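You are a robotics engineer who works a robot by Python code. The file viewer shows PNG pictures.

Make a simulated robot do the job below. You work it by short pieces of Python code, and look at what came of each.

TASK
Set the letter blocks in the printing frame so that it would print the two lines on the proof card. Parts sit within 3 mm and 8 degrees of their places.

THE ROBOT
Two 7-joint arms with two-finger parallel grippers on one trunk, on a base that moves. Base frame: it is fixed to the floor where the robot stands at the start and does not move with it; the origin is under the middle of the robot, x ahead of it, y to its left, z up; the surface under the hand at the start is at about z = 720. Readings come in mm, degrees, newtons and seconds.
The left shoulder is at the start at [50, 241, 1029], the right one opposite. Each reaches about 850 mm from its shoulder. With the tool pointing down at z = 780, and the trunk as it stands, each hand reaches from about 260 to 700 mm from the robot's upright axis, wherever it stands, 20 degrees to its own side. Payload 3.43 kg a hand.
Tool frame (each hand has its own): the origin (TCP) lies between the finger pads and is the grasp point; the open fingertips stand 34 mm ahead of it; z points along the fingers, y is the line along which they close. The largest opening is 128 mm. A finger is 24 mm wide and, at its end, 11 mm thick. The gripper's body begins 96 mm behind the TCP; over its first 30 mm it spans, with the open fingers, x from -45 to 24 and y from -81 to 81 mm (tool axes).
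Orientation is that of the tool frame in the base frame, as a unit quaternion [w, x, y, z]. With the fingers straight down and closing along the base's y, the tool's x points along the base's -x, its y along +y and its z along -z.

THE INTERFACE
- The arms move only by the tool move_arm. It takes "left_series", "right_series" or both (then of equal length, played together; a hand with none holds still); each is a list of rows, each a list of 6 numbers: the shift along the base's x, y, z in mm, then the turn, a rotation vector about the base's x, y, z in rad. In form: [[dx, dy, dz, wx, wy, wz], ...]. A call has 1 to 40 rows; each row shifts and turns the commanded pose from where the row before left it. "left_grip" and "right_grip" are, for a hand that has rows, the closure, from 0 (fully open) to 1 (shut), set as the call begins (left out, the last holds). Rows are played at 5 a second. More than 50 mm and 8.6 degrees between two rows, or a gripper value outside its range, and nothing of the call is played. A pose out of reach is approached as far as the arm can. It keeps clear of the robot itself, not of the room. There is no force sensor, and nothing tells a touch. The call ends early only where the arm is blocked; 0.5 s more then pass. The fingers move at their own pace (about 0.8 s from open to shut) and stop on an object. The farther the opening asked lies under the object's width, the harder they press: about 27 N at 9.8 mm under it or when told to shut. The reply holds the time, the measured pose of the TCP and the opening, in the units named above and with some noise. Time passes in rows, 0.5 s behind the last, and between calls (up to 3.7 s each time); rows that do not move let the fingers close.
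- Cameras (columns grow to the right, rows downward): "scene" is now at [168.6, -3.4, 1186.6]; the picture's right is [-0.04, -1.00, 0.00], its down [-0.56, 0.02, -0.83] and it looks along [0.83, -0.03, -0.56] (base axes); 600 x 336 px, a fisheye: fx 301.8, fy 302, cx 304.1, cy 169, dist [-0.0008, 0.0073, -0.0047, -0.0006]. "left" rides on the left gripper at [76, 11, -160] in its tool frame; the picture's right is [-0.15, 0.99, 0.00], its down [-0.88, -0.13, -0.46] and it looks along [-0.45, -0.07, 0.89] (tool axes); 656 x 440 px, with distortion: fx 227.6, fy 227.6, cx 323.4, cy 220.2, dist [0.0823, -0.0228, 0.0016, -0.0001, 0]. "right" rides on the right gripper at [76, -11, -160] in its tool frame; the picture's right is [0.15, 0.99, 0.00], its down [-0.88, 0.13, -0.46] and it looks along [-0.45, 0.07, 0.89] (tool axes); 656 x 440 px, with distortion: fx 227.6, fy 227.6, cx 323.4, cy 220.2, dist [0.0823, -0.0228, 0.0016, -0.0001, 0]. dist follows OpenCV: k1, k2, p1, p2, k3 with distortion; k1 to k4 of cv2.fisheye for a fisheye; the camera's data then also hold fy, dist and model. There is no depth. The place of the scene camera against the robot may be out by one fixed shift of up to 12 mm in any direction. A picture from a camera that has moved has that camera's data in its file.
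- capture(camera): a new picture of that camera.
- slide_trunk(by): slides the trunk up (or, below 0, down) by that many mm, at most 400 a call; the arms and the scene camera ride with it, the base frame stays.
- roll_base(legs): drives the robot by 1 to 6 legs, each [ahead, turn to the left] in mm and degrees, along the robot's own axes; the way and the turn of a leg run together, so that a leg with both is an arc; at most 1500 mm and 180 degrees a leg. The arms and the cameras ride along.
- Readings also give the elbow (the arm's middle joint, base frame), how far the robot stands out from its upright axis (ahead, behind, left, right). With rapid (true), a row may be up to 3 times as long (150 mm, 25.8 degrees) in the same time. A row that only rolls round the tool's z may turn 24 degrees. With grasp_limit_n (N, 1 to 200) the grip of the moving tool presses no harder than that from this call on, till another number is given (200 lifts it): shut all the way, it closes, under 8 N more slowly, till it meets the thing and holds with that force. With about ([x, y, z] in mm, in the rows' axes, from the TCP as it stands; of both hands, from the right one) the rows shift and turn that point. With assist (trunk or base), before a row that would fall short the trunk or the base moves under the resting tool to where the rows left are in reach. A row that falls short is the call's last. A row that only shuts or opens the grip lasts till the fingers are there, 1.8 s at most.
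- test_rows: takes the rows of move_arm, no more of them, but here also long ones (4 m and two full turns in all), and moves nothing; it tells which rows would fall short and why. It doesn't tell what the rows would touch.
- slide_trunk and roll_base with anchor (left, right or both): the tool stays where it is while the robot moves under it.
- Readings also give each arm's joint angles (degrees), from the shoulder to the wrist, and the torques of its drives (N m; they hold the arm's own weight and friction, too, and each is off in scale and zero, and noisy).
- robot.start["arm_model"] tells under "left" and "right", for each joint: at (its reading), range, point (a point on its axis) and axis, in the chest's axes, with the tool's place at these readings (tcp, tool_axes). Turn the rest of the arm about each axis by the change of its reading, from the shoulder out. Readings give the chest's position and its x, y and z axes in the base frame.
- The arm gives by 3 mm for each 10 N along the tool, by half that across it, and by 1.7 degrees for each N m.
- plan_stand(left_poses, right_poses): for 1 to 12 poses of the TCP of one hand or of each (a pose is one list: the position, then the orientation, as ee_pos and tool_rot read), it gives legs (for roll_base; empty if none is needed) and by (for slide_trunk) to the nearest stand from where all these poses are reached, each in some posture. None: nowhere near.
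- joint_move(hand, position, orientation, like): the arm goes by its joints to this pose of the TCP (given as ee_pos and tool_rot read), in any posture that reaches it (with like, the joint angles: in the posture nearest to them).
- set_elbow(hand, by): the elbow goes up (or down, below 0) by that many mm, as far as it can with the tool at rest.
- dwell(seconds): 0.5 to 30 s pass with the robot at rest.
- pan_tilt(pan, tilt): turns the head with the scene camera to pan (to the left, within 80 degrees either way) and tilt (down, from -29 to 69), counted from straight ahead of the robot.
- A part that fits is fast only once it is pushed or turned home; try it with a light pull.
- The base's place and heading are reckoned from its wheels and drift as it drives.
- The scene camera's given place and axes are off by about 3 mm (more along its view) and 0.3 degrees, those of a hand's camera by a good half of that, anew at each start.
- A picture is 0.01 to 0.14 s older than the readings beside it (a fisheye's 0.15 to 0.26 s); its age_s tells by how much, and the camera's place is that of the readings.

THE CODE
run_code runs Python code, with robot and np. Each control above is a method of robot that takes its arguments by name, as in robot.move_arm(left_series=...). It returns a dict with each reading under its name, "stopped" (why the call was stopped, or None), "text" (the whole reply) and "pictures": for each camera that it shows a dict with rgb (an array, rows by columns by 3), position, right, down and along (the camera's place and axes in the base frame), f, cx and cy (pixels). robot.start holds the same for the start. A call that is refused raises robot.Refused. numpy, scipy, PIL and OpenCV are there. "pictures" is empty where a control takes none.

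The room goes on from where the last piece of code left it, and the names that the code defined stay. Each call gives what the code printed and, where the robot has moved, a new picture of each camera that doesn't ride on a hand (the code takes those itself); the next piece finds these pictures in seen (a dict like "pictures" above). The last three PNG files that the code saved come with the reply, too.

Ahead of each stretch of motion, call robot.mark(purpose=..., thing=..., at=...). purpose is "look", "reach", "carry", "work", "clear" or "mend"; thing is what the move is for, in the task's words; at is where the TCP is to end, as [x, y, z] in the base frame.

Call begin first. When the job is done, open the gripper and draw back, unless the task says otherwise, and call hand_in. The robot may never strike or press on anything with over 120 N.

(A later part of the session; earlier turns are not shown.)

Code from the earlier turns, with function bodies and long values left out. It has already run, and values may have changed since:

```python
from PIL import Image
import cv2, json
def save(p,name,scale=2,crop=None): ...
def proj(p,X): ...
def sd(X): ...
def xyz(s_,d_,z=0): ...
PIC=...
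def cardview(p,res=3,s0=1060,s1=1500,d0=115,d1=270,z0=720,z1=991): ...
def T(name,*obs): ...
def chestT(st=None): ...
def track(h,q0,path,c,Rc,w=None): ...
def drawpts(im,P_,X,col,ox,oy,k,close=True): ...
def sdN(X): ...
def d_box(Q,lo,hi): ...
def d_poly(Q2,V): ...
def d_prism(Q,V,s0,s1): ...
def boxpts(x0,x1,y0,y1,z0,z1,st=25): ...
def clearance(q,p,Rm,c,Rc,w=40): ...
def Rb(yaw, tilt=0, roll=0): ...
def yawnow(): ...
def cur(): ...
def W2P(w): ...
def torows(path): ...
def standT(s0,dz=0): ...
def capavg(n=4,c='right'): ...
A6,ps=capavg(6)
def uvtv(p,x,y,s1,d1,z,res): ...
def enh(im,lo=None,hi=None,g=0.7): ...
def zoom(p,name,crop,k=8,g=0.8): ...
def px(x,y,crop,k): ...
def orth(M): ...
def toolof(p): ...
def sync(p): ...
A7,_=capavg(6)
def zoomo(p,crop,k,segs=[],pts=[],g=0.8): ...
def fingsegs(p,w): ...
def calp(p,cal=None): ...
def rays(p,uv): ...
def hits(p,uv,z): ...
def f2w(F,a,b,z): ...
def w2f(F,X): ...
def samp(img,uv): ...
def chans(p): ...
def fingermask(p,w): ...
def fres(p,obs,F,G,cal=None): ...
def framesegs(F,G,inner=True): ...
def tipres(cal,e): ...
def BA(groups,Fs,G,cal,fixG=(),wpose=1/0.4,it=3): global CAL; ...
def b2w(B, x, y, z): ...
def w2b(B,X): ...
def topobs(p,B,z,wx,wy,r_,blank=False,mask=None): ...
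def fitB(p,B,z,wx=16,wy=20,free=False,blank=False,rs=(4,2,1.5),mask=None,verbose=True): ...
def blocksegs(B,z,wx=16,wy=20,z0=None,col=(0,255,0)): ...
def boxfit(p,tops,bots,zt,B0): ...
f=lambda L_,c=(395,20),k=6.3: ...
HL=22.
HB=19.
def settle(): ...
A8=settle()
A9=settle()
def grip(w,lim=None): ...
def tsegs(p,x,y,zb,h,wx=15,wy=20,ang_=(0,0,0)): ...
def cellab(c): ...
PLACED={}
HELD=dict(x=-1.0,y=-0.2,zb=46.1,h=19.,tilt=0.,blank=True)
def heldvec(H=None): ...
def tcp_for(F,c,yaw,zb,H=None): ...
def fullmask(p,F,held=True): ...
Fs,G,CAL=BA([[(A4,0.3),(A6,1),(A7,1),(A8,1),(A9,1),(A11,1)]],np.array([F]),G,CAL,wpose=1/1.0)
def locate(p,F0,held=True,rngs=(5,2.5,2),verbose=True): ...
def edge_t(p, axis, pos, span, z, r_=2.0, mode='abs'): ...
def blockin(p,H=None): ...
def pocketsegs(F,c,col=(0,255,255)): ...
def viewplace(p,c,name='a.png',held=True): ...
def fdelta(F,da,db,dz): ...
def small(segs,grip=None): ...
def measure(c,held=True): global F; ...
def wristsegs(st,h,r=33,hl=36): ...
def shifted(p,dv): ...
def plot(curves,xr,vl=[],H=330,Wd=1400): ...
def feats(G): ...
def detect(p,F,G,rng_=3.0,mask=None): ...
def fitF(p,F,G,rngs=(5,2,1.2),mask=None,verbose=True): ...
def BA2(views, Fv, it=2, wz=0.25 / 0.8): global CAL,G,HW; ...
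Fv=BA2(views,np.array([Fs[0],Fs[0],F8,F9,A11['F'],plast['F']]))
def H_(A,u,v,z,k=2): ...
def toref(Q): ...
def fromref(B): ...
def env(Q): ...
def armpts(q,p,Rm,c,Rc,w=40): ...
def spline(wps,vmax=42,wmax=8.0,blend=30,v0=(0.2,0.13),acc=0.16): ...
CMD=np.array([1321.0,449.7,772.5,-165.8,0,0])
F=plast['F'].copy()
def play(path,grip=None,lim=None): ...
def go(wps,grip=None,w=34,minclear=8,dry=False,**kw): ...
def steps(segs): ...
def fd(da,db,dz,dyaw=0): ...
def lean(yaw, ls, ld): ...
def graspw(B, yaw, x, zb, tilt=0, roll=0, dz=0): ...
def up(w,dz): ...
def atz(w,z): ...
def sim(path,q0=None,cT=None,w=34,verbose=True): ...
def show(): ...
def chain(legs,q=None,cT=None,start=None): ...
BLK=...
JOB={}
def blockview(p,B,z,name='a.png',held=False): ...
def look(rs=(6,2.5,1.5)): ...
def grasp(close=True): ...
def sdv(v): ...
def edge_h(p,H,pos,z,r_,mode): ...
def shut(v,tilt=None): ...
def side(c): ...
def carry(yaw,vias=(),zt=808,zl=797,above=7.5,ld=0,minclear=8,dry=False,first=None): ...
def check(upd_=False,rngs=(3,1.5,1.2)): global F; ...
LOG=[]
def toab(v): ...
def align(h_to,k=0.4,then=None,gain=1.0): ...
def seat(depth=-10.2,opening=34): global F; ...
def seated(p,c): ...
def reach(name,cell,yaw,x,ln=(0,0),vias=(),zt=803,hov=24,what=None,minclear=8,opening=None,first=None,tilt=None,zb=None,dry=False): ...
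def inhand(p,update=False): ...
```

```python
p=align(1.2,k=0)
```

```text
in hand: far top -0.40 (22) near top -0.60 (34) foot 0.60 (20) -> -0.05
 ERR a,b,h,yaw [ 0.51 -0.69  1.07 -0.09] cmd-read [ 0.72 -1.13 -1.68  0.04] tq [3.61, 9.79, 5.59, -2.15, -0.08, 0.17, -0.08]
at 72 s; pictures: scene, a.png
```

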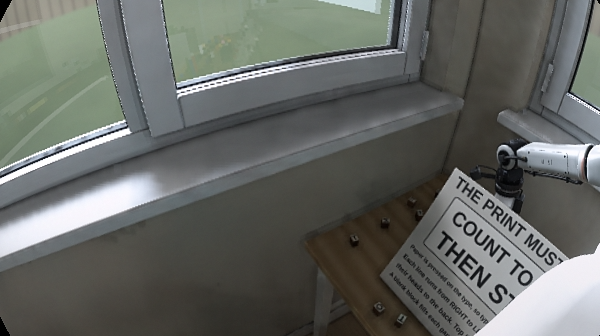

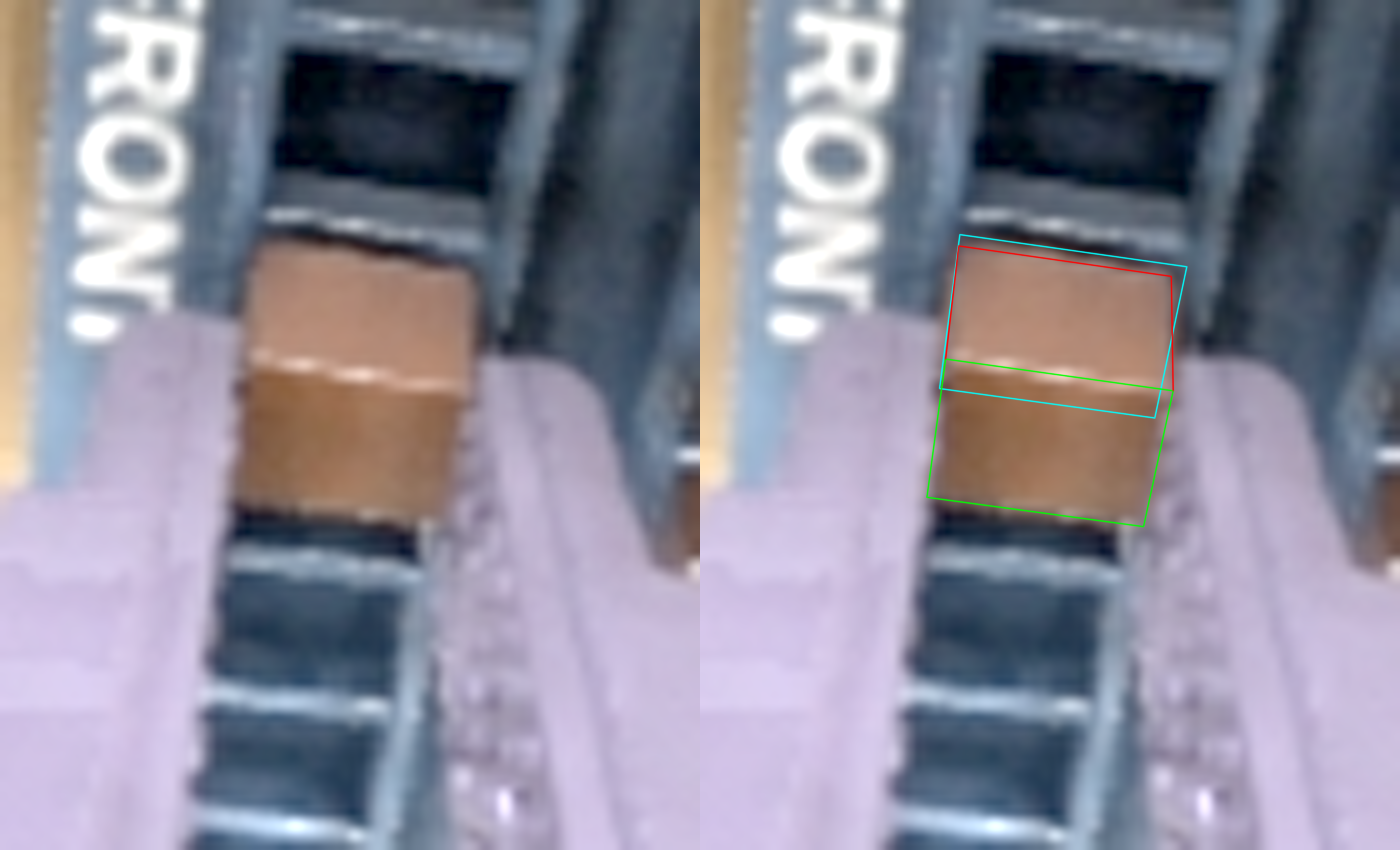

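```python
p=align(0.0,k=0,gain=0.7,then=-3.0)
```

```text
in hand: far top -0.40 (28) near top -0.60 (34) foot -0.50 (6) -> -0.50
 ERR a,b,h,yaw [ 0.85 -0.72 -2.   -0.07] cmd-read [-0.46 -0.17 -2.66  0.03] tq [3.28, 8.95, 4.98, -2.07, -0.23, 0.0, 0.0]
at 73 s; pictures: scene, a.png
```

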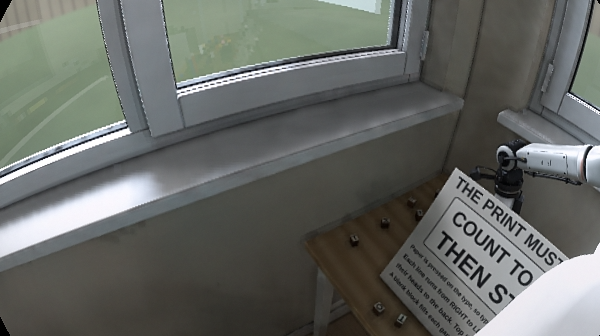

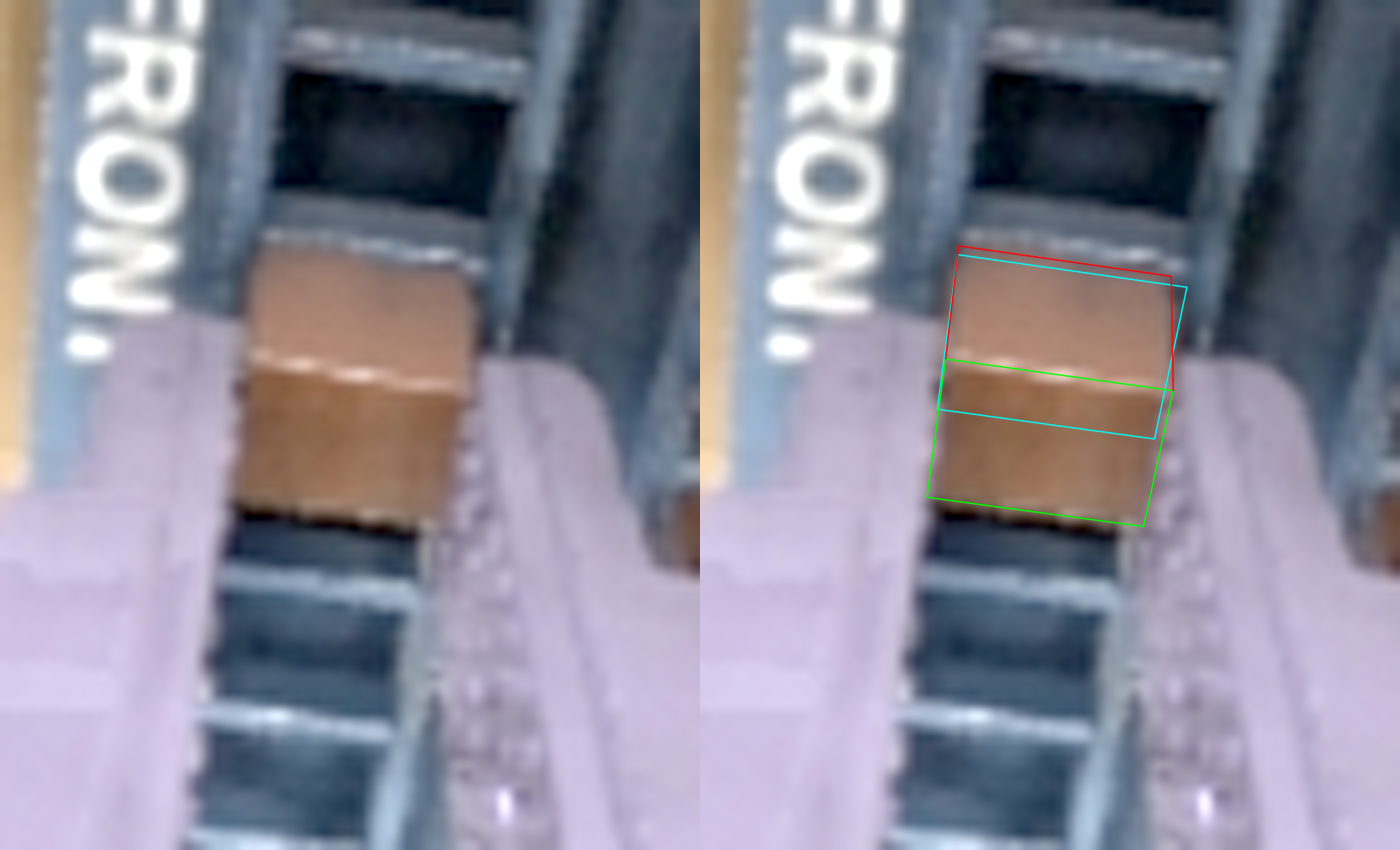

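```python
e=JOB['p']['err'];steps([(fd(-0.5,0.3,-3.2),2)]);p=check()
if p['err'][2]<-4.3: p=seat(depth=-9.0)
```

```text
in hand: far top -0.40 (25) near top -0.70 (33) foot 1.80 (7) -> -0.55
 ERR a,b,h,yaw [ 0.84 -0.73 -2.12 -0.12] cmd-read [-0.86  0.27 -5.77  0.08] tq [2.78, 8.06, 4.44, -2.05, -0.16, -0.22, -0.09]
at 74 s; pictures: scene, a.png
```

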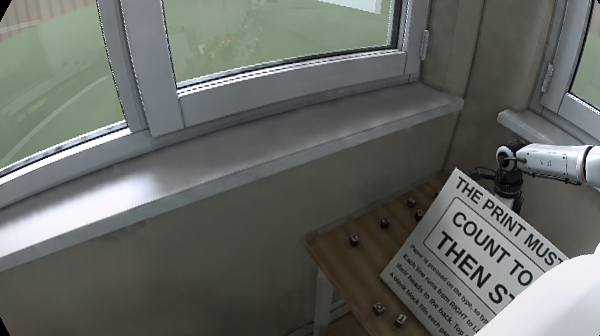

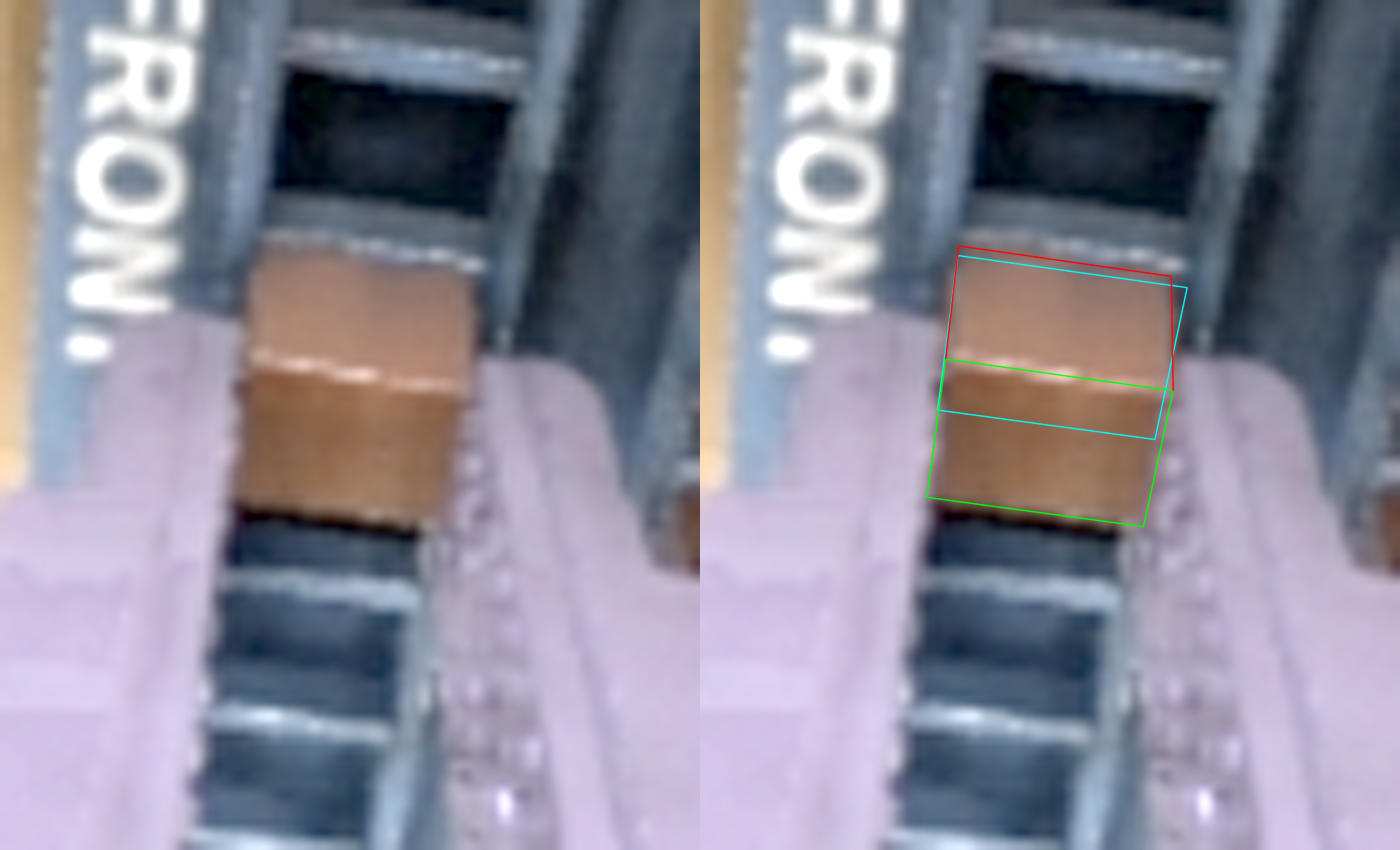

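```python
robot.mark(purpose="mend",thing="blank block caught on the pocket's rim",at=xyz(*up(CMD,-4)[:3]).tolist())
HELD['x']+=0.85;HELD['zb']-=2.29
steps([(fd(-0.4,0,3.5),1),(fd(-0.8,0.1,1.8),1)]);p=check()
```

```text
in hand: far top -0.30 (21) near top -0.80 (31) foot 0.40 (22) -> -0.19
 ERR a,b,h,yaw [-0.26 -0.67  0.96 -0.06] cmd-read [ 1.4  -0.1  -1.47  0.08] tq [3.81, 10.11, 5.56, -1.81, -0.14, 0.2, -0.05]
at 74 s; pictures: scene, a.png
```

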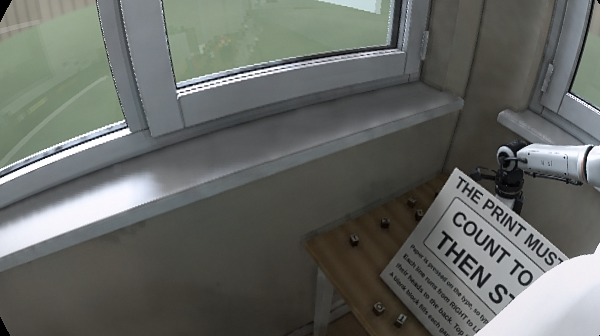

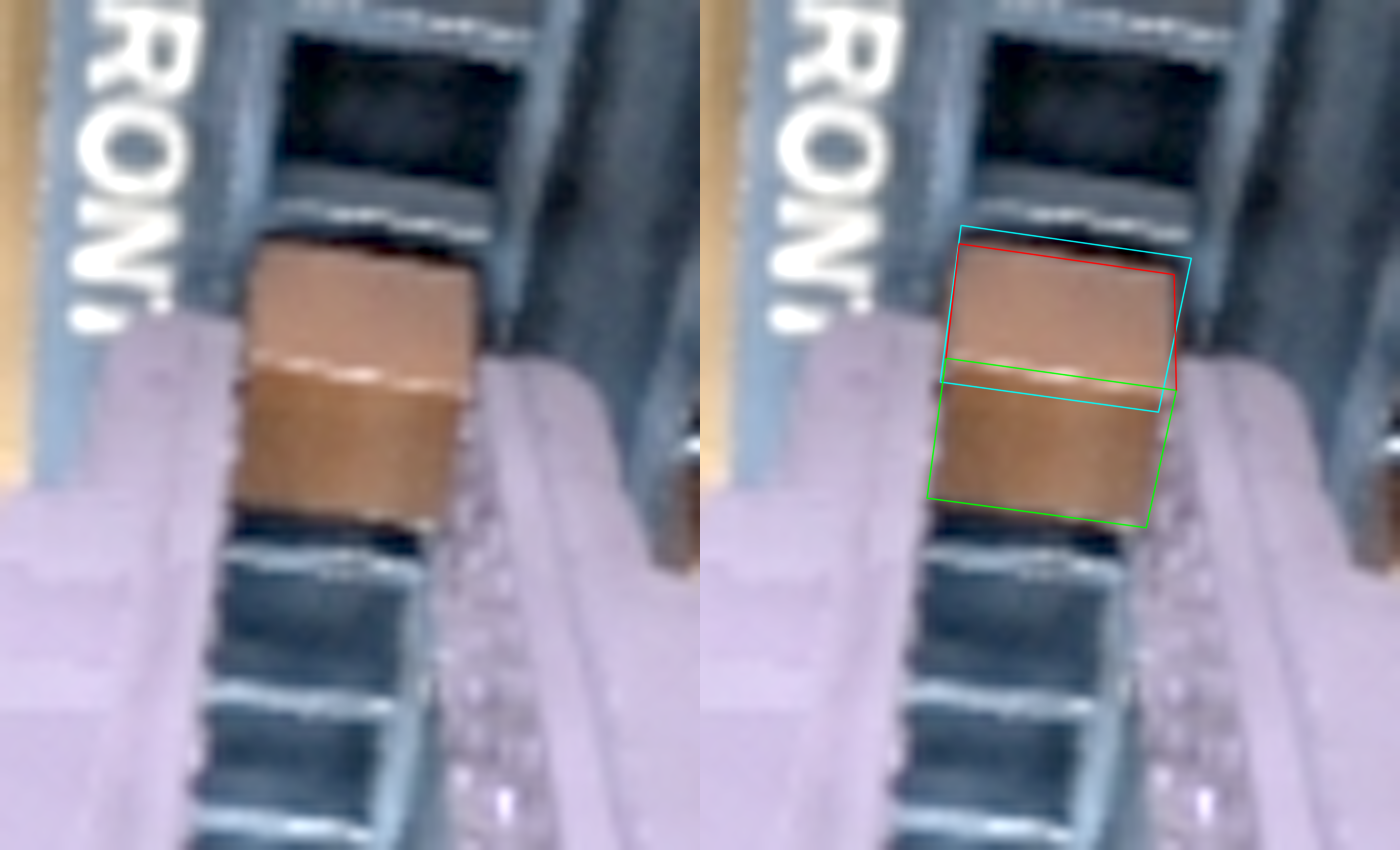

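```python
robot.mark(purpose="carry",thing="blank block into its pocket in the printing frame",at=xyz(*up(CMD,-9)[:3]).tolist())
steps([(fd(0.0,0.9,-0.6),1),(fd(0,0,-4.0),2)]);p=check()
```

```text
in hand: far top -0.20 (25) near top -0.80 (30) foot -0.70 (14) -> -0.83
 ERR a,b,h,yaw [-0.31  0.65 -3.14 -0.1 ] cmd-read [ 0.37 -1.49 -2.26 -0.03] tq [4.47, 9.3, 6.09, -1.83, -0.08, -0.15, -0.04]
at 75 s; pictures: scene, a.png
```

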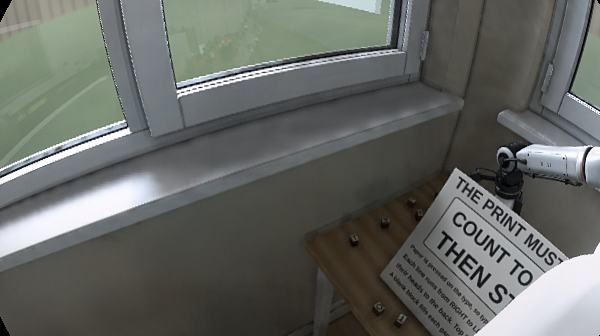

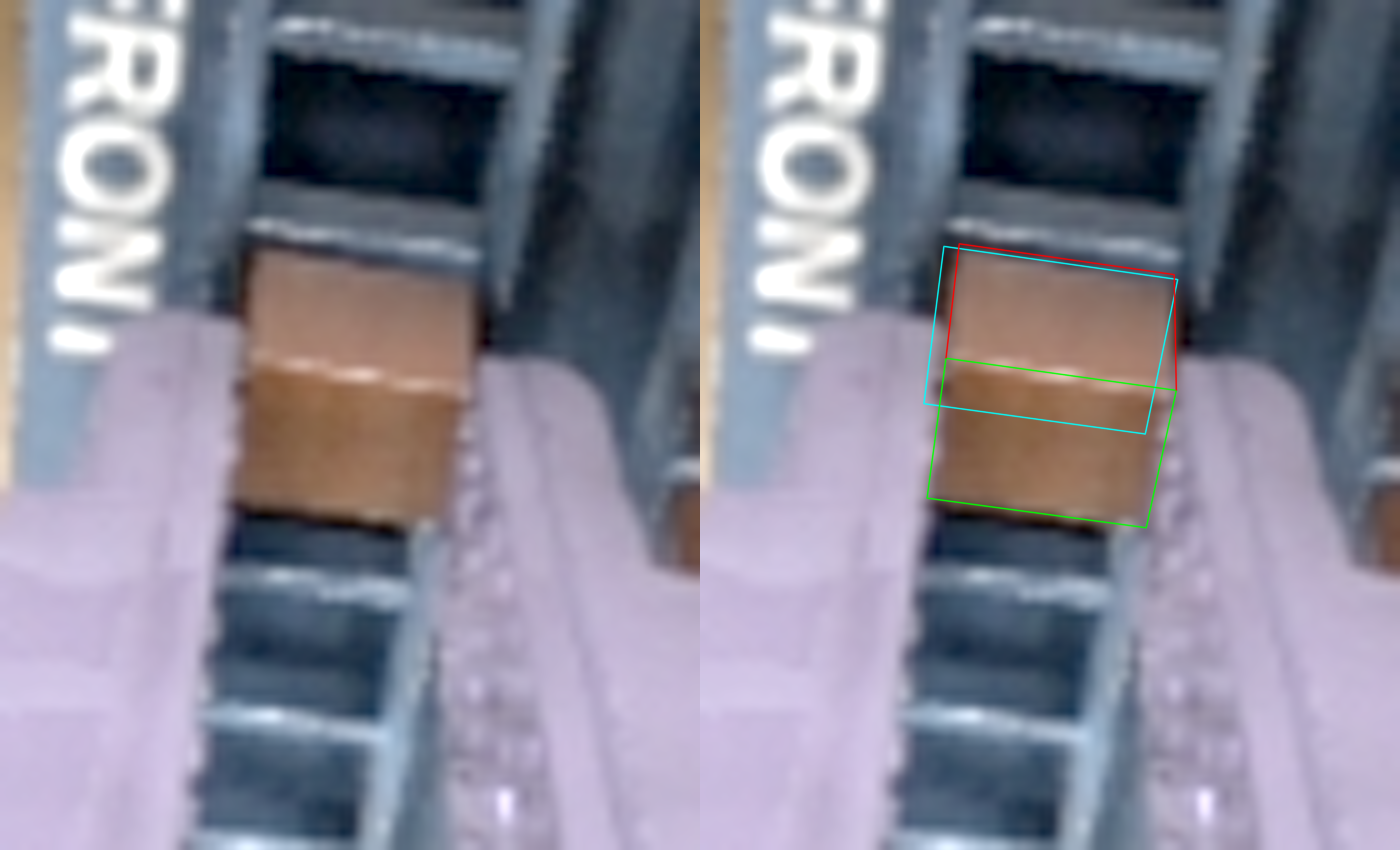

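```python
p=seat(depth=-9.0);save(p,'b.png')
p=reach('T2','b6',-212,-3.5,ln=(1.5,-1.5),first=[atz(CMD,801)],vias=[(1100,430,797,-190,-5)],zt=793)
```

```text
in hand: far top -0.30 (21) near top -0.80 (27) foot -0.80 (9) -> -0.55
 ERR a,b,h,yaw [-0.27  0.41 -8.97 -0.11] cmd-read [ 1.37 -1.12 -2.45  0.03] tq [4.17, 9.49, 5.8, -0.8, 0.12, -0.12, 0.0]
grip t 76.9 w 34.3 None
 seated f4 [-0.96  0.24] turn 2.5
 sim rows 13 ok True clear (18.2, 'sill', 'hand', 13) end (18.2, 'sill', 'hand') limit (11.8, 3, 13) q [  55.  118. -135.   68.  -23.   38.  -60.] elb [ 999.  254. 1247.]
 t 79.9 at [ 971.8  463.2  792.3 -212.2   -0.6   -1.9] w 34.3 q [56.8, 118.8, -134.7, 68.5, -25.9, 38.5, -58.5] elb [ 993.  251. 1245.] chest [1073. -267. 1184.] clear 16.5 ('sill', 'hand')
block [966.42 461.33 146.71  15.01  19.82] n 20 res 0.15
 block vs hand [-3.98  1.77] yaw -1.1 cmd-read [ 0.15  0.84 -1.02 -0.13]
at 80 s; pictures: scene, b.png, a.png
```

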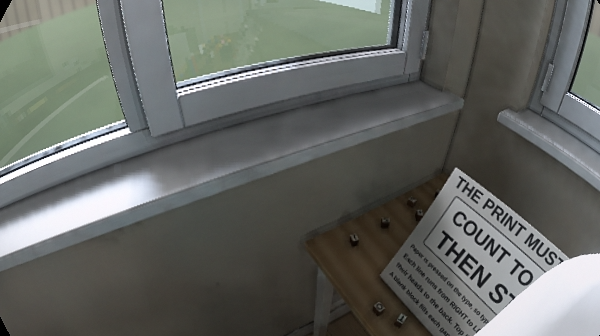

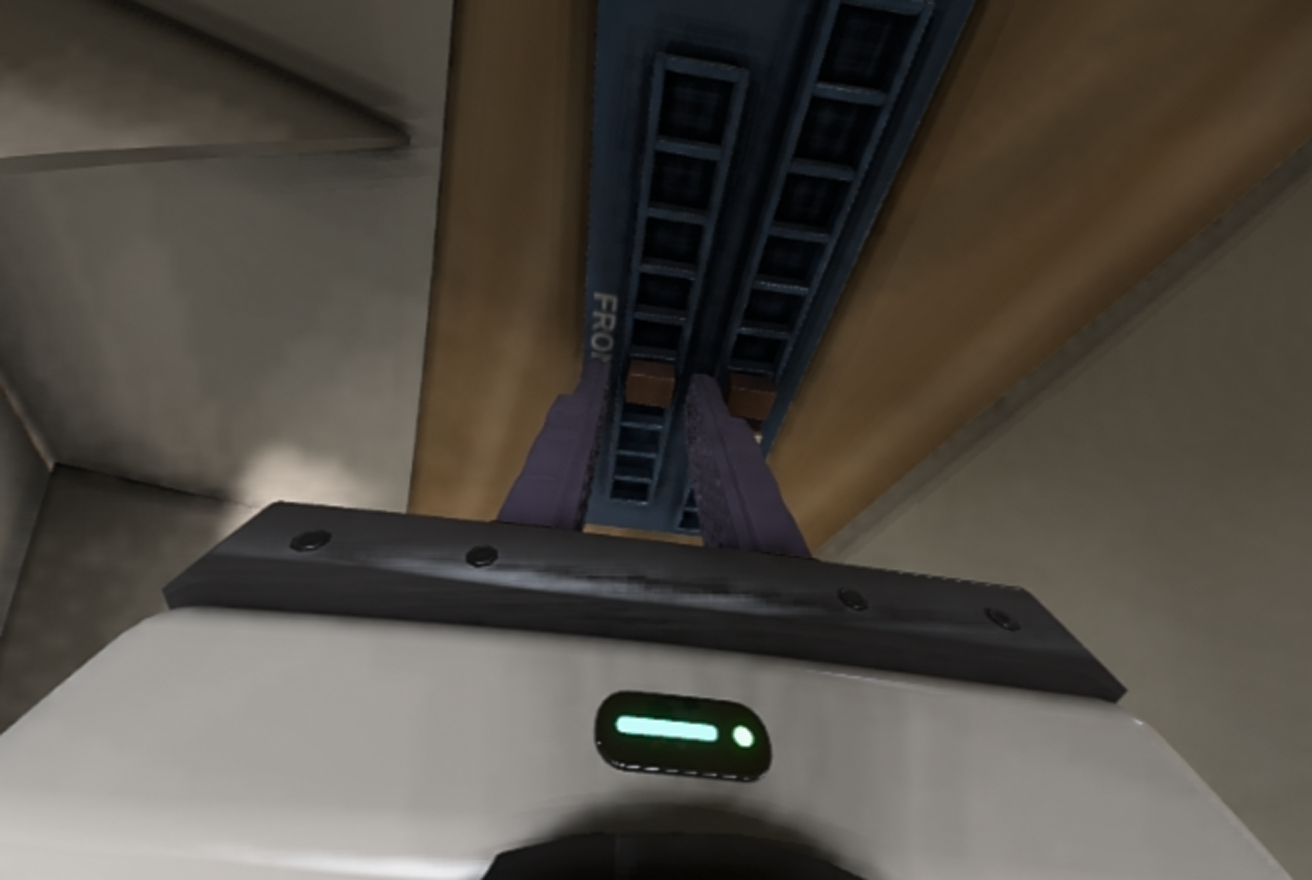

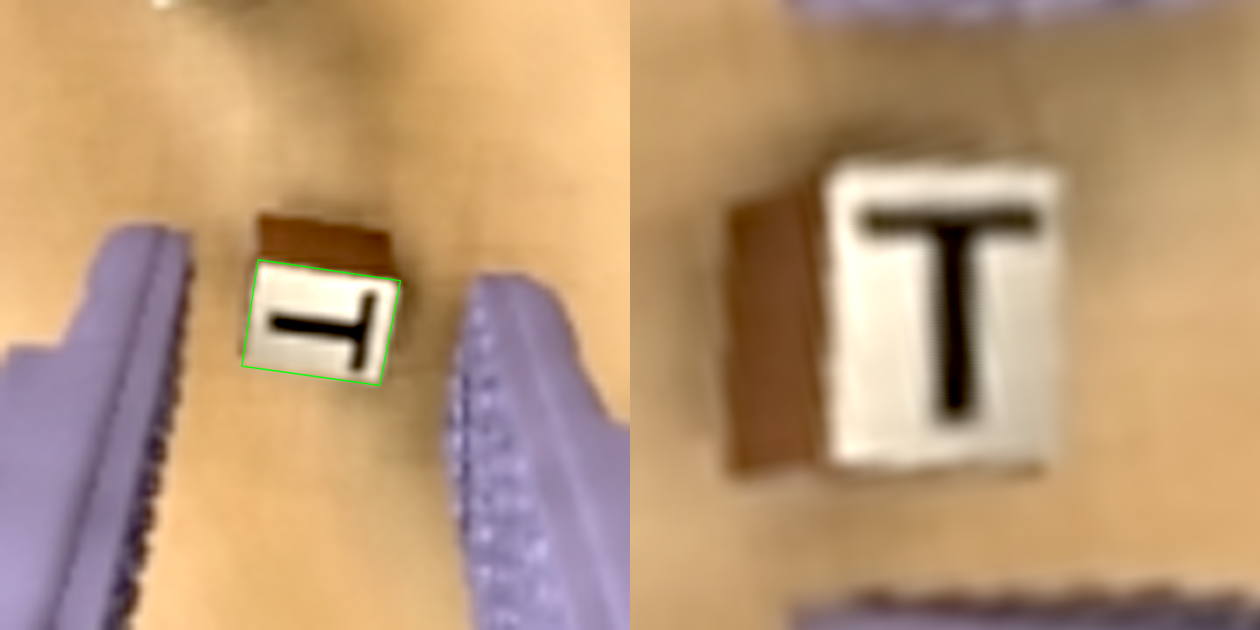

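```python
def carry(yaw,vias=(),zt=808,zl=797,above=7.5,ld=0,minclear=8,dry=False,first=None,bias=-1.5):
    J=JOB;c=J['cell'];yaw=F[2]+180*round((yaw-F[2])/180);J['pyaw']=yaw
    if not J['blank'] and J['name'][0] not in 'OHNS': assert abs(((yaw-F[2]-180)-(J['yaw']-J['B'][2])+180)%360-180)<10,'letter would be upside down'
    if side(c): assert side(c)*HELD['x']*np.cos(np.radians(yaw-F[2]-180))<0,'offset on wrong side'
    a,b=cellab(c);rl=lean(yaw,0,ld)[1];Rm=Rb(yaw,-HELD['tilt'],rl)
    tg=np.r_[sd(f2w(F,a+0.7*side(c),b+bias,G[0]+above)-Rm@heldvec()),yaw,-HELD['tilt'],rl]
    if not dry: robot.mark(purpose="carry",thing=J['what']+" into its pocket in the printing frame",at=xyz(*up(tg,-10-above)[:3]).tolist())
    wps=([atz(CMD,zl)] if first is None else list(first))+list(vias)+([atz(tg,zt)] if zt>tg[2]+2 else [])+[tg]
    go(wps,w=20,minclear=minclear,dry=dry,blend=25)
    if dry: return
    return check(True,(5,2,1.2))
def align(h_to,k=0.0,then=None,gain=1.0):
    p=JOB['p'];e=p['err'];cr=toab(CMD-p['cur']);dl=-e[:2]*gain-k*cr
    dz=h_to-e[2];segs=[(fd(dl[0],dl[1],dz,-e[3] if abs(e[3])>0.4 else 0),2)]
    if then is not None: segs.append((fd(0,0,then-h_to),2))
    steps(segs);p2=check();LOG.append(dict(e=e,cr=cr,dl=dl,dz=dz,then=then,e2=p2['err'],cr2=toab(CMD-p2['cur']),yaw=CMD[3]));return p2
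if grasp():
    p=carry(-166,zl=793,vias=[(1120,445,800,-190)])
    p=align(2.2,gain=0.85)
```

```text
sim rows 4 ok True clear (18.2, 'sill', 'hand', 0) end (19.6, 'clutch', 'hand') limit (5.0, 3, 4) q [  63.  116. -142.   65.  -24.   37.  -59.] elb [ 998.  257. 1226.]
 t 81.6 at [ 970.3  462.3  767.4 -213.    -0.6   -2.3] w 34.3 q [62.3, 116.2, -141.1, 66.0, -24.5, 36.5, -58.7] elb [ 998.  255. 1226.] chest [1073. -267. 1184.] clear 20.1 ('clutch', 'hand')
block [967.61 462.34 146.9   15.1   19.69] n 20 res 0.21
 foot in tool [-2.3  -1.47 47.25]
grip t 83.2 w 19.5 None
 in hand: far top -0.30 (12) near top 0.20 (50) foot -1.40 (1) -> -0.05
 held {'x': np.float64(-2.3548886071250066), 'y': 0.0, 'zb': 47.24976880519764, 'h': 22.0, 'tilt': 0.433263566591817, 'blank': False}
 sim rows 14 ok True clear (18.7, 'sill', 'hand', 2) end (42.1, 'sill', 'wrist') limit (4.9, 3, 0) q [ 35.  91. -70.  63. -73.  60. -47.] elb [1131.  285. 1175.]
 t 86.6 at [1338.3  444.9  796.5 -166.    -0.4   -0.2] w 19.5 q [32.9, 91.0, -67.0, 63.3, -72.6, 60.6, -46.8] elb [1132.  285. 1178.] chest [1073. -267. 1182.] clear 41.8 ('sill', 'wrist')
frame [1321.85  425.63   14.  ] dz,tilts [ 0.05 -0.07  0.1 ] (3dof [1321.89  425.63   14.01] ) n [28 40] res 0.08
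 in hand: far top -0.20 (24) near top 0.30 (25) foot 0.80 (14) -> 0.29
 ERR a,b,h,yaw [-1.68  0.12  8.98  0.07] cmd-read [ 2.34 -2.33 -1.42 -0.1 ] tq [3.91, 9.94, 5.65, -2.9, -0.13, 0.07, -0.03]
 in hand: far top -0.50 (23) near top -0.10 (16) foot 0.40 (13) -> -0.09
 ERR a,b,h,yaw [-0.34 -1.02  1.3   0.09] cmd-read [ 1.91 -1.16 -1.29 -0.07] tq [3.35, 10.29, 5.2, -2.41, -0.01, -0.04, -0.01]
at 87 s; pictures: scene, a.png
```

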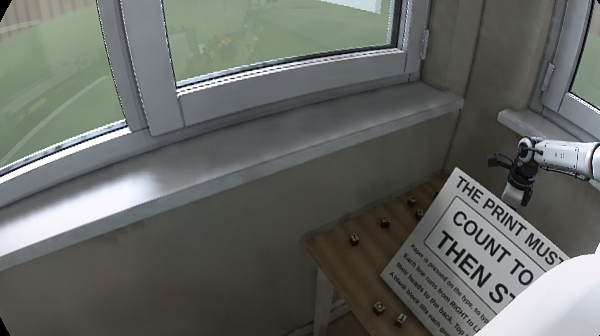

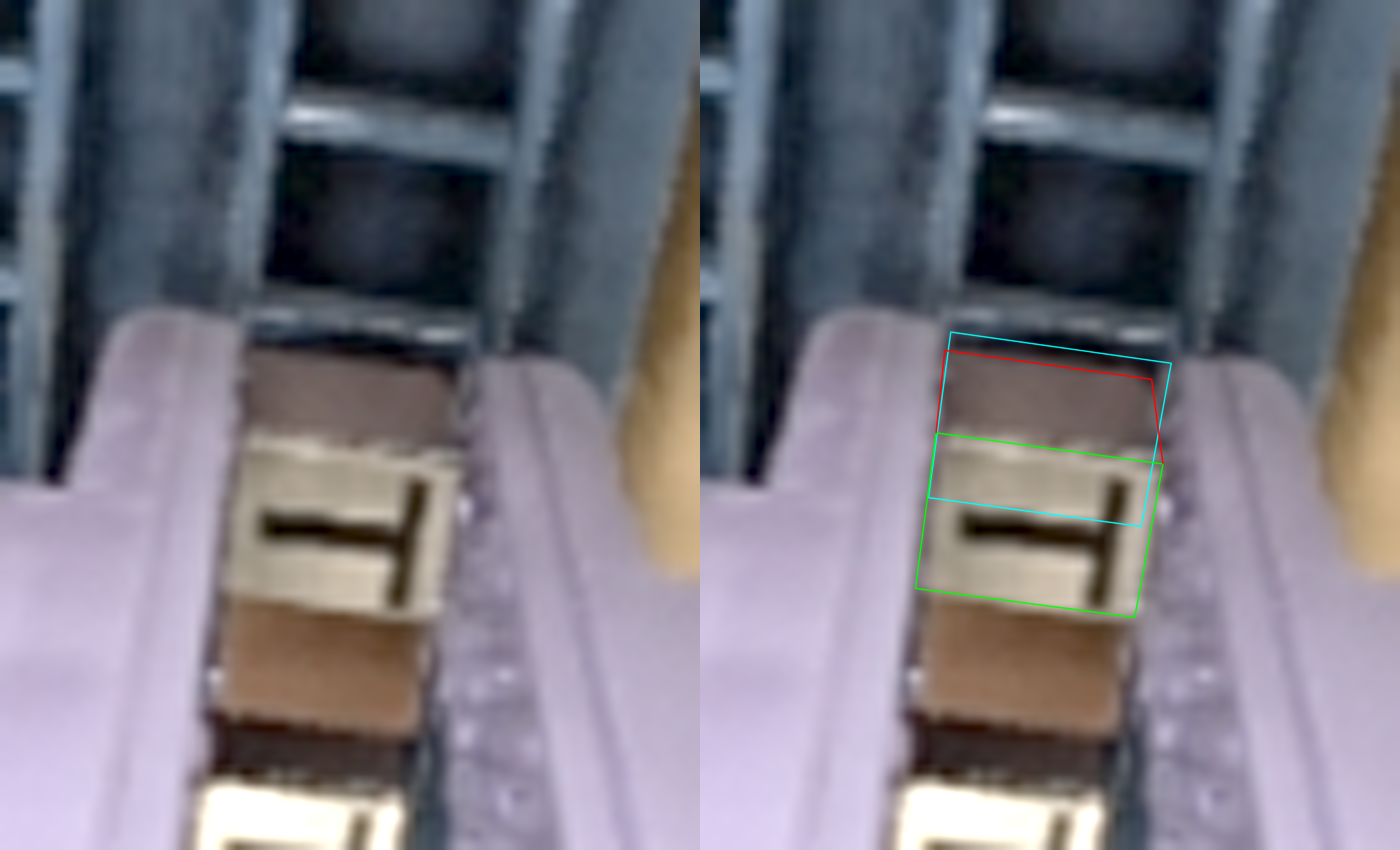

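```python
def enter(gain=0.9,depth=-10.2,opening=34,hmid=None):
    h=JOB['p']['err'][2];z0=CMD[2]
    p=align(min(h-0.3,0.9) if hmid is None else hmid,gain=gain,then=-3.6)
    if p['err'][2]<-2.6 and abs(inhand(p))<0.9: return seat(depth,opening)
    print('NOT IN');return None
p=enter()
```

```text
in hand: far top -0.90 (26) near top 0.00 (13) foot 0.30 (14) -> -0.09
 ERR a,b,h,yaw [-0.13 -0.79 -2.52 -0.01] cmd-read [ 3.54 -0.05 -2.01 -0.01] tq [3.52, 9.43, 5.17, -1.55, 0.25, -0.06, -0.03]
NOT IN
at 88 s; pictures: scene, a.png
```

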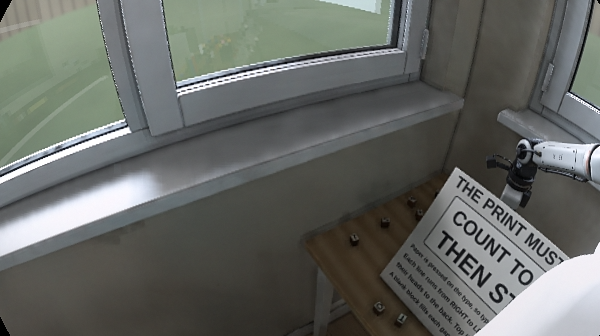

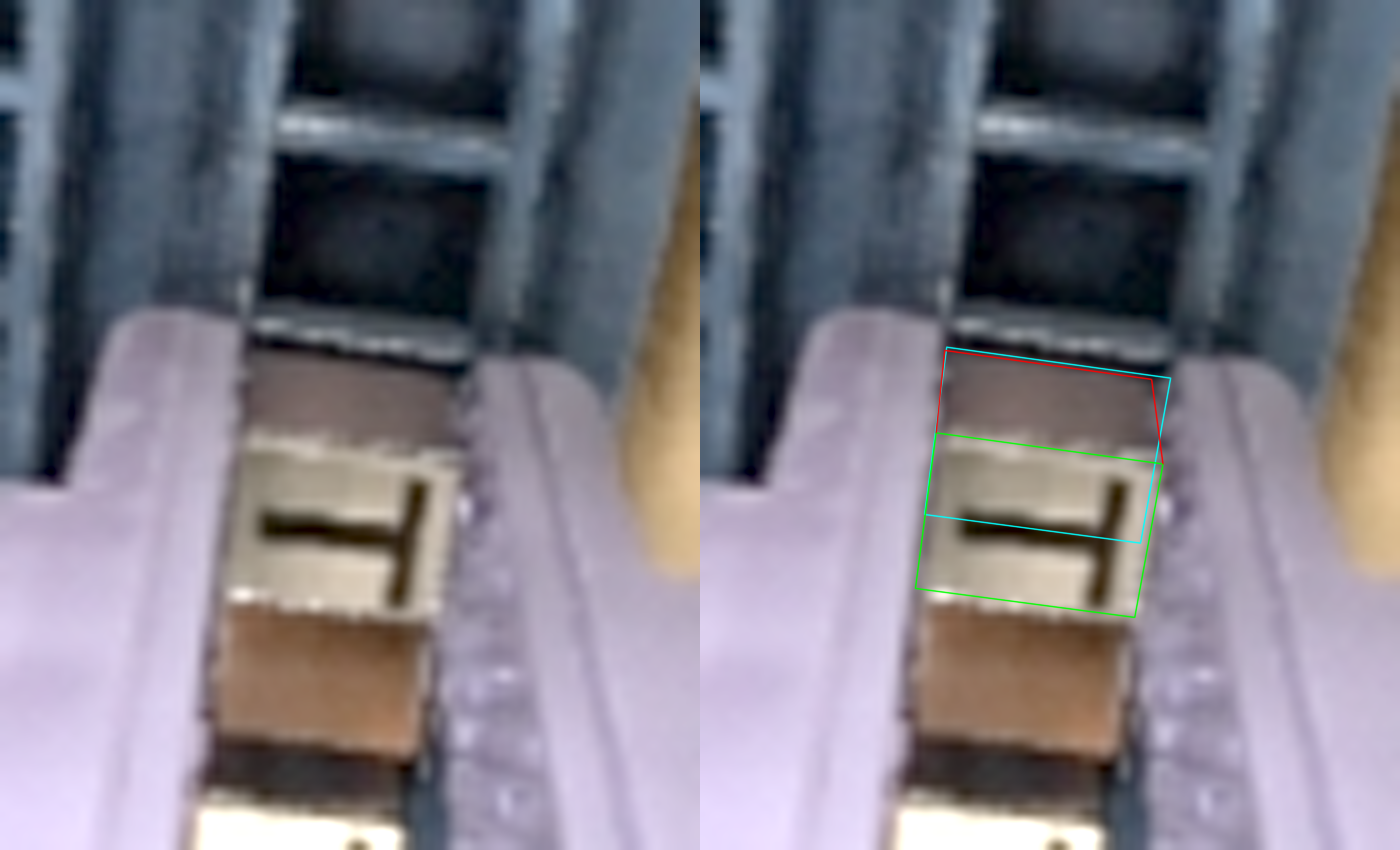

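```python
steps([(fd(0,0.3,-3.5),2)]);p=check()
if p['err'][2]<-4.5: p=seat()
```

```text
in hand: far top -0.50 (31) near top -0.30 (9) foot -1.40 (13) -> -0.40
 ERR a,b,h,yaw [-0.42 -0.08 -7.7   0.09] cmd-read [ 2.77 -0.87 -0.63 -0.05] tq [4.88, 9.02, 6.42, -1.92, 0.5, -0.2, -0.06]
 in hand: far top -0.60 (29) near top -0.20 (8) foot -1.80 (9) -> -0.40
 ERR a,b,h,yaw [-0.43 -0.06 -9.92  0.1 ] cmd-read [ 3.97  0.42 -0.31 -0.06] tq [5.04, 8.71, 6.66, -1.88, 0.43, -0.61, -0.08]
grip t 91.1 w 33.3 None
 seated b6 [-0.98 -0.33] turn -0.2
at 91 s; pictures: scene, a.png
```

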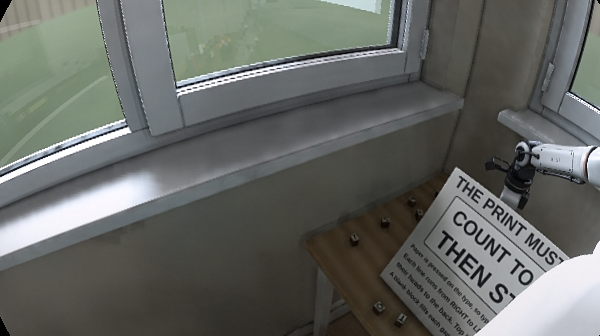

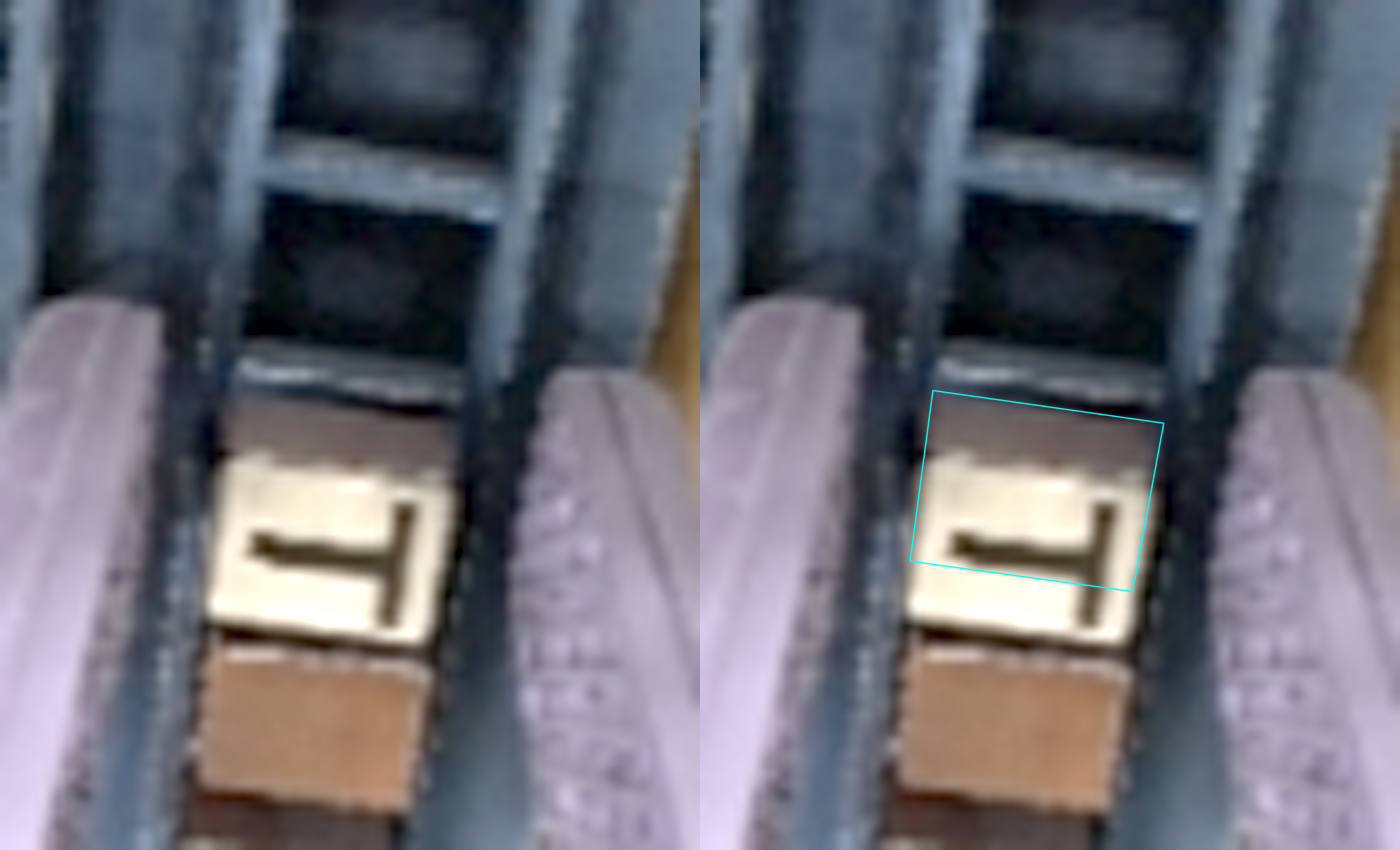

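```python
def rect(p,Fp,a0,a1,b0,b1,z,res=12):
    q=calp(p if 'tool2' not in p else dict(p,tool=p['tool2']));A_,B_=np.meshgrid(np.arange(a1,a0,-1/res),np.arange(b1,b0,-1/res))
    uv=proj(q,f2w(Fp,A_,B_,z).reshape(-1,3)).reshape(A_.shape+(2,)).astype(np.float32)
    im=enh(cv2.remap(p['f32'],uv[...,0],uv[...,1],cv2.INTER_CUBIC),g=.8).copy();return im
def endview(p,Fp,a0,a1):
    im=rect(p,Fp,a0,a1,-38,2,G[0])
    for i in range(11):
        for sg in(-1,1):
            x=int((a1-((i-5)*G[2]+sg*1.5))*12);cv2.line(im,(x,0),(x,25),(255,0,0),1);cv2.line(im,(x,im.shape[0]-25),(x,im.shape[0]),(255,0,0),1)
    return im
Image.fromarray(np.vstack([np.hstack([endview(A7,Fv[1],55,110),endview(A7,Fv[1],-110,-55)]),np.hstack([endview(A6,Fv[0],55,110),endview(A6,Fv[0],-110,-55)])])).save('a.png')
print([ (x['id'],w2f(x['F'],x['position'])[0].round().tolist()) for x in PIC if 'F' in x])
```

```text
[(13, [67.0, 16.0, 951.0]), (14, [68.0, 11.0, 946.0]), (15, [68.0, 11.0, 946.0]), (16, [68.0, 12.0, 943.0]), (17, [67.0, 12.0, 936.0]), (18, [68.0, 13.0, 935.0]), (19, [68.0, 13.0, 935.0]), (20, [68.0, 13.0, 940.0]), (21, [68.0, 12.0, 936.0]), (22, [69.0, 12.0, 933.0]), (27, [-106.0, 36.0, 955.0]), (28, [-108.0, 35.0, 950.0]), (29, [-107.0, 35.0, 944.0]), (30, [-107.0, 34.0, 940.0]), (31, [-106.0, 35.0, 940.0]), (35, [105.0, -30.0, 932.0]), (36, [105.0, -30.0, 932.0]), (37, [109.0, -29.0, 927.0]), (38, [109.0, -32.0, 926.0]), (39, [109.0, -32.0, 924.0]), (40, [109.0, -32.0, 923.0]), (41, [107.0, -32.0, 924.0]), (42, [107.0, -30.0, 920.0]), (43, [107.0, -31.0, 914.0]), (44, [107.0, -31.0, 912.0]), (48, [88.0, 12.0, 956.0]), (49, [90.0, 11.0, 949.0]), (50, [90.0, 11.0, 944.0]), (51, [90.0, 12.0, 939.0]), (52, [91.0, 12.0, 936.0]), (53, [91.0, 13.0, 937.0])]
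at 91 s; pictures: a.png
```

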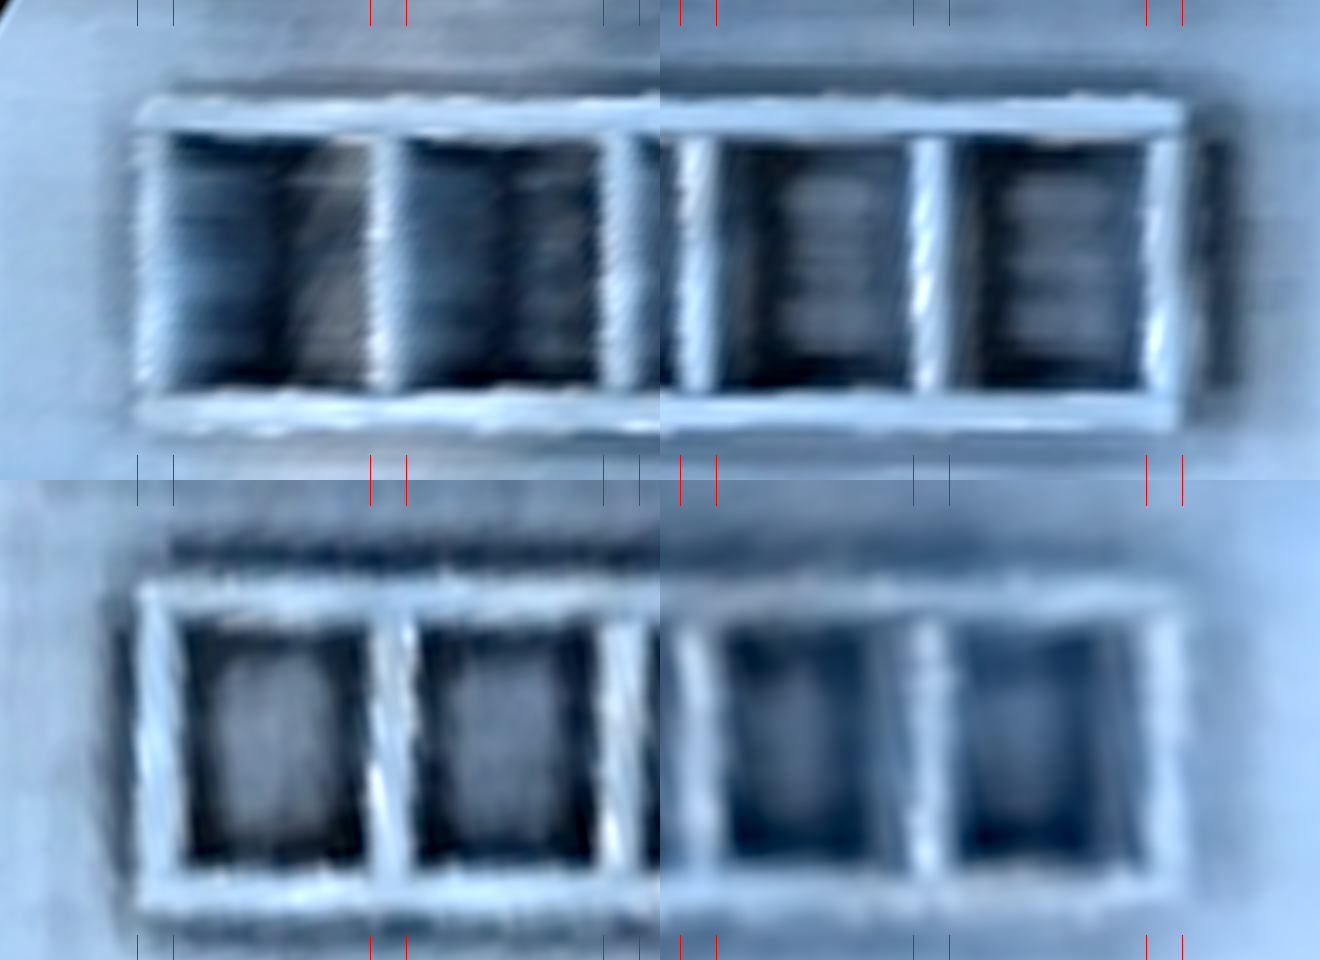

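```python
def topfit(p,Fp,B,z,blank,free=False):
    p2=dict(p,tool=p.get('tool2',p['tool']));m=fingermask(p,p['st']['right_gripper_width']+5)
    return fitB(p2,B,z,15,20,blank=blank,rs=(2,1.2),verbose=False,mask=m,free=free)
for i in (22,): locate(PIC[i],PIC[i]['F'],rngs=(2,1.5,1.2),verbose=False)
for c,ids in [('b5',(22,31,53)),('b4',(31,53,48)),('b6',(53,)),('f4',(44,48,53))]:
  for z in (G[1]+PLACED[c],G[1]+PLACED[c]+2):
    out=[]
    for i in ids:
        p_=PIC[i];Fp=p_['F'];Xc=sd(f2w(Fp,*cellab(c),0))
        try:
            Bx=topfit(p_,Fp,(Xc[0],Xc[1],-180+Fp[2]),z,PLACED[c]<20);out.append((i,(w2f(Fp,xyz(Bx[0],Bx[1]))[0][:2]-cellab(c)).round(2).tolist()))
        except Exception as ex: out.append((i,'-'))
    print(c,z,out)
# loose blocks: G, E, R seen from several poses; frame-anchored where the frame is in view
for i,F0_ in [(7,Fv[1]),(10,Fv[2]),(11,Fv[3])]: print(i,PIC[i]['cur'] if 'cur' in PIC[i] else None)
for A,F0_ in [(A7,Fv[1]),(A8,Fv[2]),(A9,Fv[3])]:
    HH=dict(HELD);Ps=dict(PLACED);PLACED.clear();locate(A,F0_,held=False,rngs=(2,1.5,1.2),verbose=False);PLACED.update(Ps)
for nm in ('G','E','T2'):
  for z in (742,744):
    print(nm,z,[ (w2f(A['F'],xyz(*topfit(A,None,BLK[nm],z,False)[:2]))[0][:2]).round(2).tolist() for A in (A7,A8,A9)])
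for zt in (720,722):
    boxfit(dict(A7,tool=A7['tool2']),f([(1068,467),(1110,558),(950,672),(903,588)]),f([(783,585),(822,652),(922,478)]),zt,(968,462,-33))
    boxfit(dict(A7,tool=A7['tool2']),f([(619,340),(758,385),(686,509),(549,467)]),f([(460,472),(521,357)]),zt,(1025,468,-93))
```

```text
b5 748.8 [(22, [-0.37, 0.7]), (31, '-'), (53, [-0.61, 0.66])]
b5 750.8 [(22, [0.5, 0.57]), (31, [1.08, 0.75]), (53, [0.42, 0.53])]
b4 751.8 [(31, [0.74, 0.37]), (53, [-0.57, 0.44]), (48, [-7.26, 0.24])]
b4 753.8 [(31, [-0.07, 0.49]), (53, [-1.87, 0.34]), (48, [-1.78, 0.06])]
b6 751.8 [(53, [-0.98, -0.33])]
b6 753.8 [(53, [-0.11, -0.45])]
f4 748.8 [(44, [-0.96, 0.24]), (48, '-'), (53, '-')]
f4 750.8 [(44, [0.47, 0.09]), (48, '-'), (53, '-')]
7 None
10 [1140.05  365.43  765.42 -275.83   -0.31    0.01]
11 [1096.25  417.27  766.13 -275.72    0.22   -0.12]
G 742 [[-300.16, -29.55], [-300.3, -29.42], [-299.78, -30.16]]
G 744 [[-298.88, -29.57], [-298.95, -29.38], [-299.03, -29.71]]
E 742 [[-278.79, -93.87], [-278.91, -94.18], [-278.53, -95.28]]
E 744 [[-277.7, -93.35], [-277.76, -93.46], [-277.85, -94.18]]
T2 742 [[-354.06, -50.03], [-353.89, -49.31], [-354.35, -50.7]]
T2 744 [[-352.33, -49.89], [-352.72, -49.83], [-353.02, -50.03]]
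[967.65 462.09 -33.12  14.88  20.29  23.14] 0.76
[1023.55  469.01  -93.03   14.82   20.68   21.74] 0.1
[969.22 461.83 -33.12  14.76  20.13  22.96] 0.76
[1024.69  468.7   -93.03   14.7    20.52   21.57] 0.1
at 91 s; pictures: none, as the robot has not moved
```

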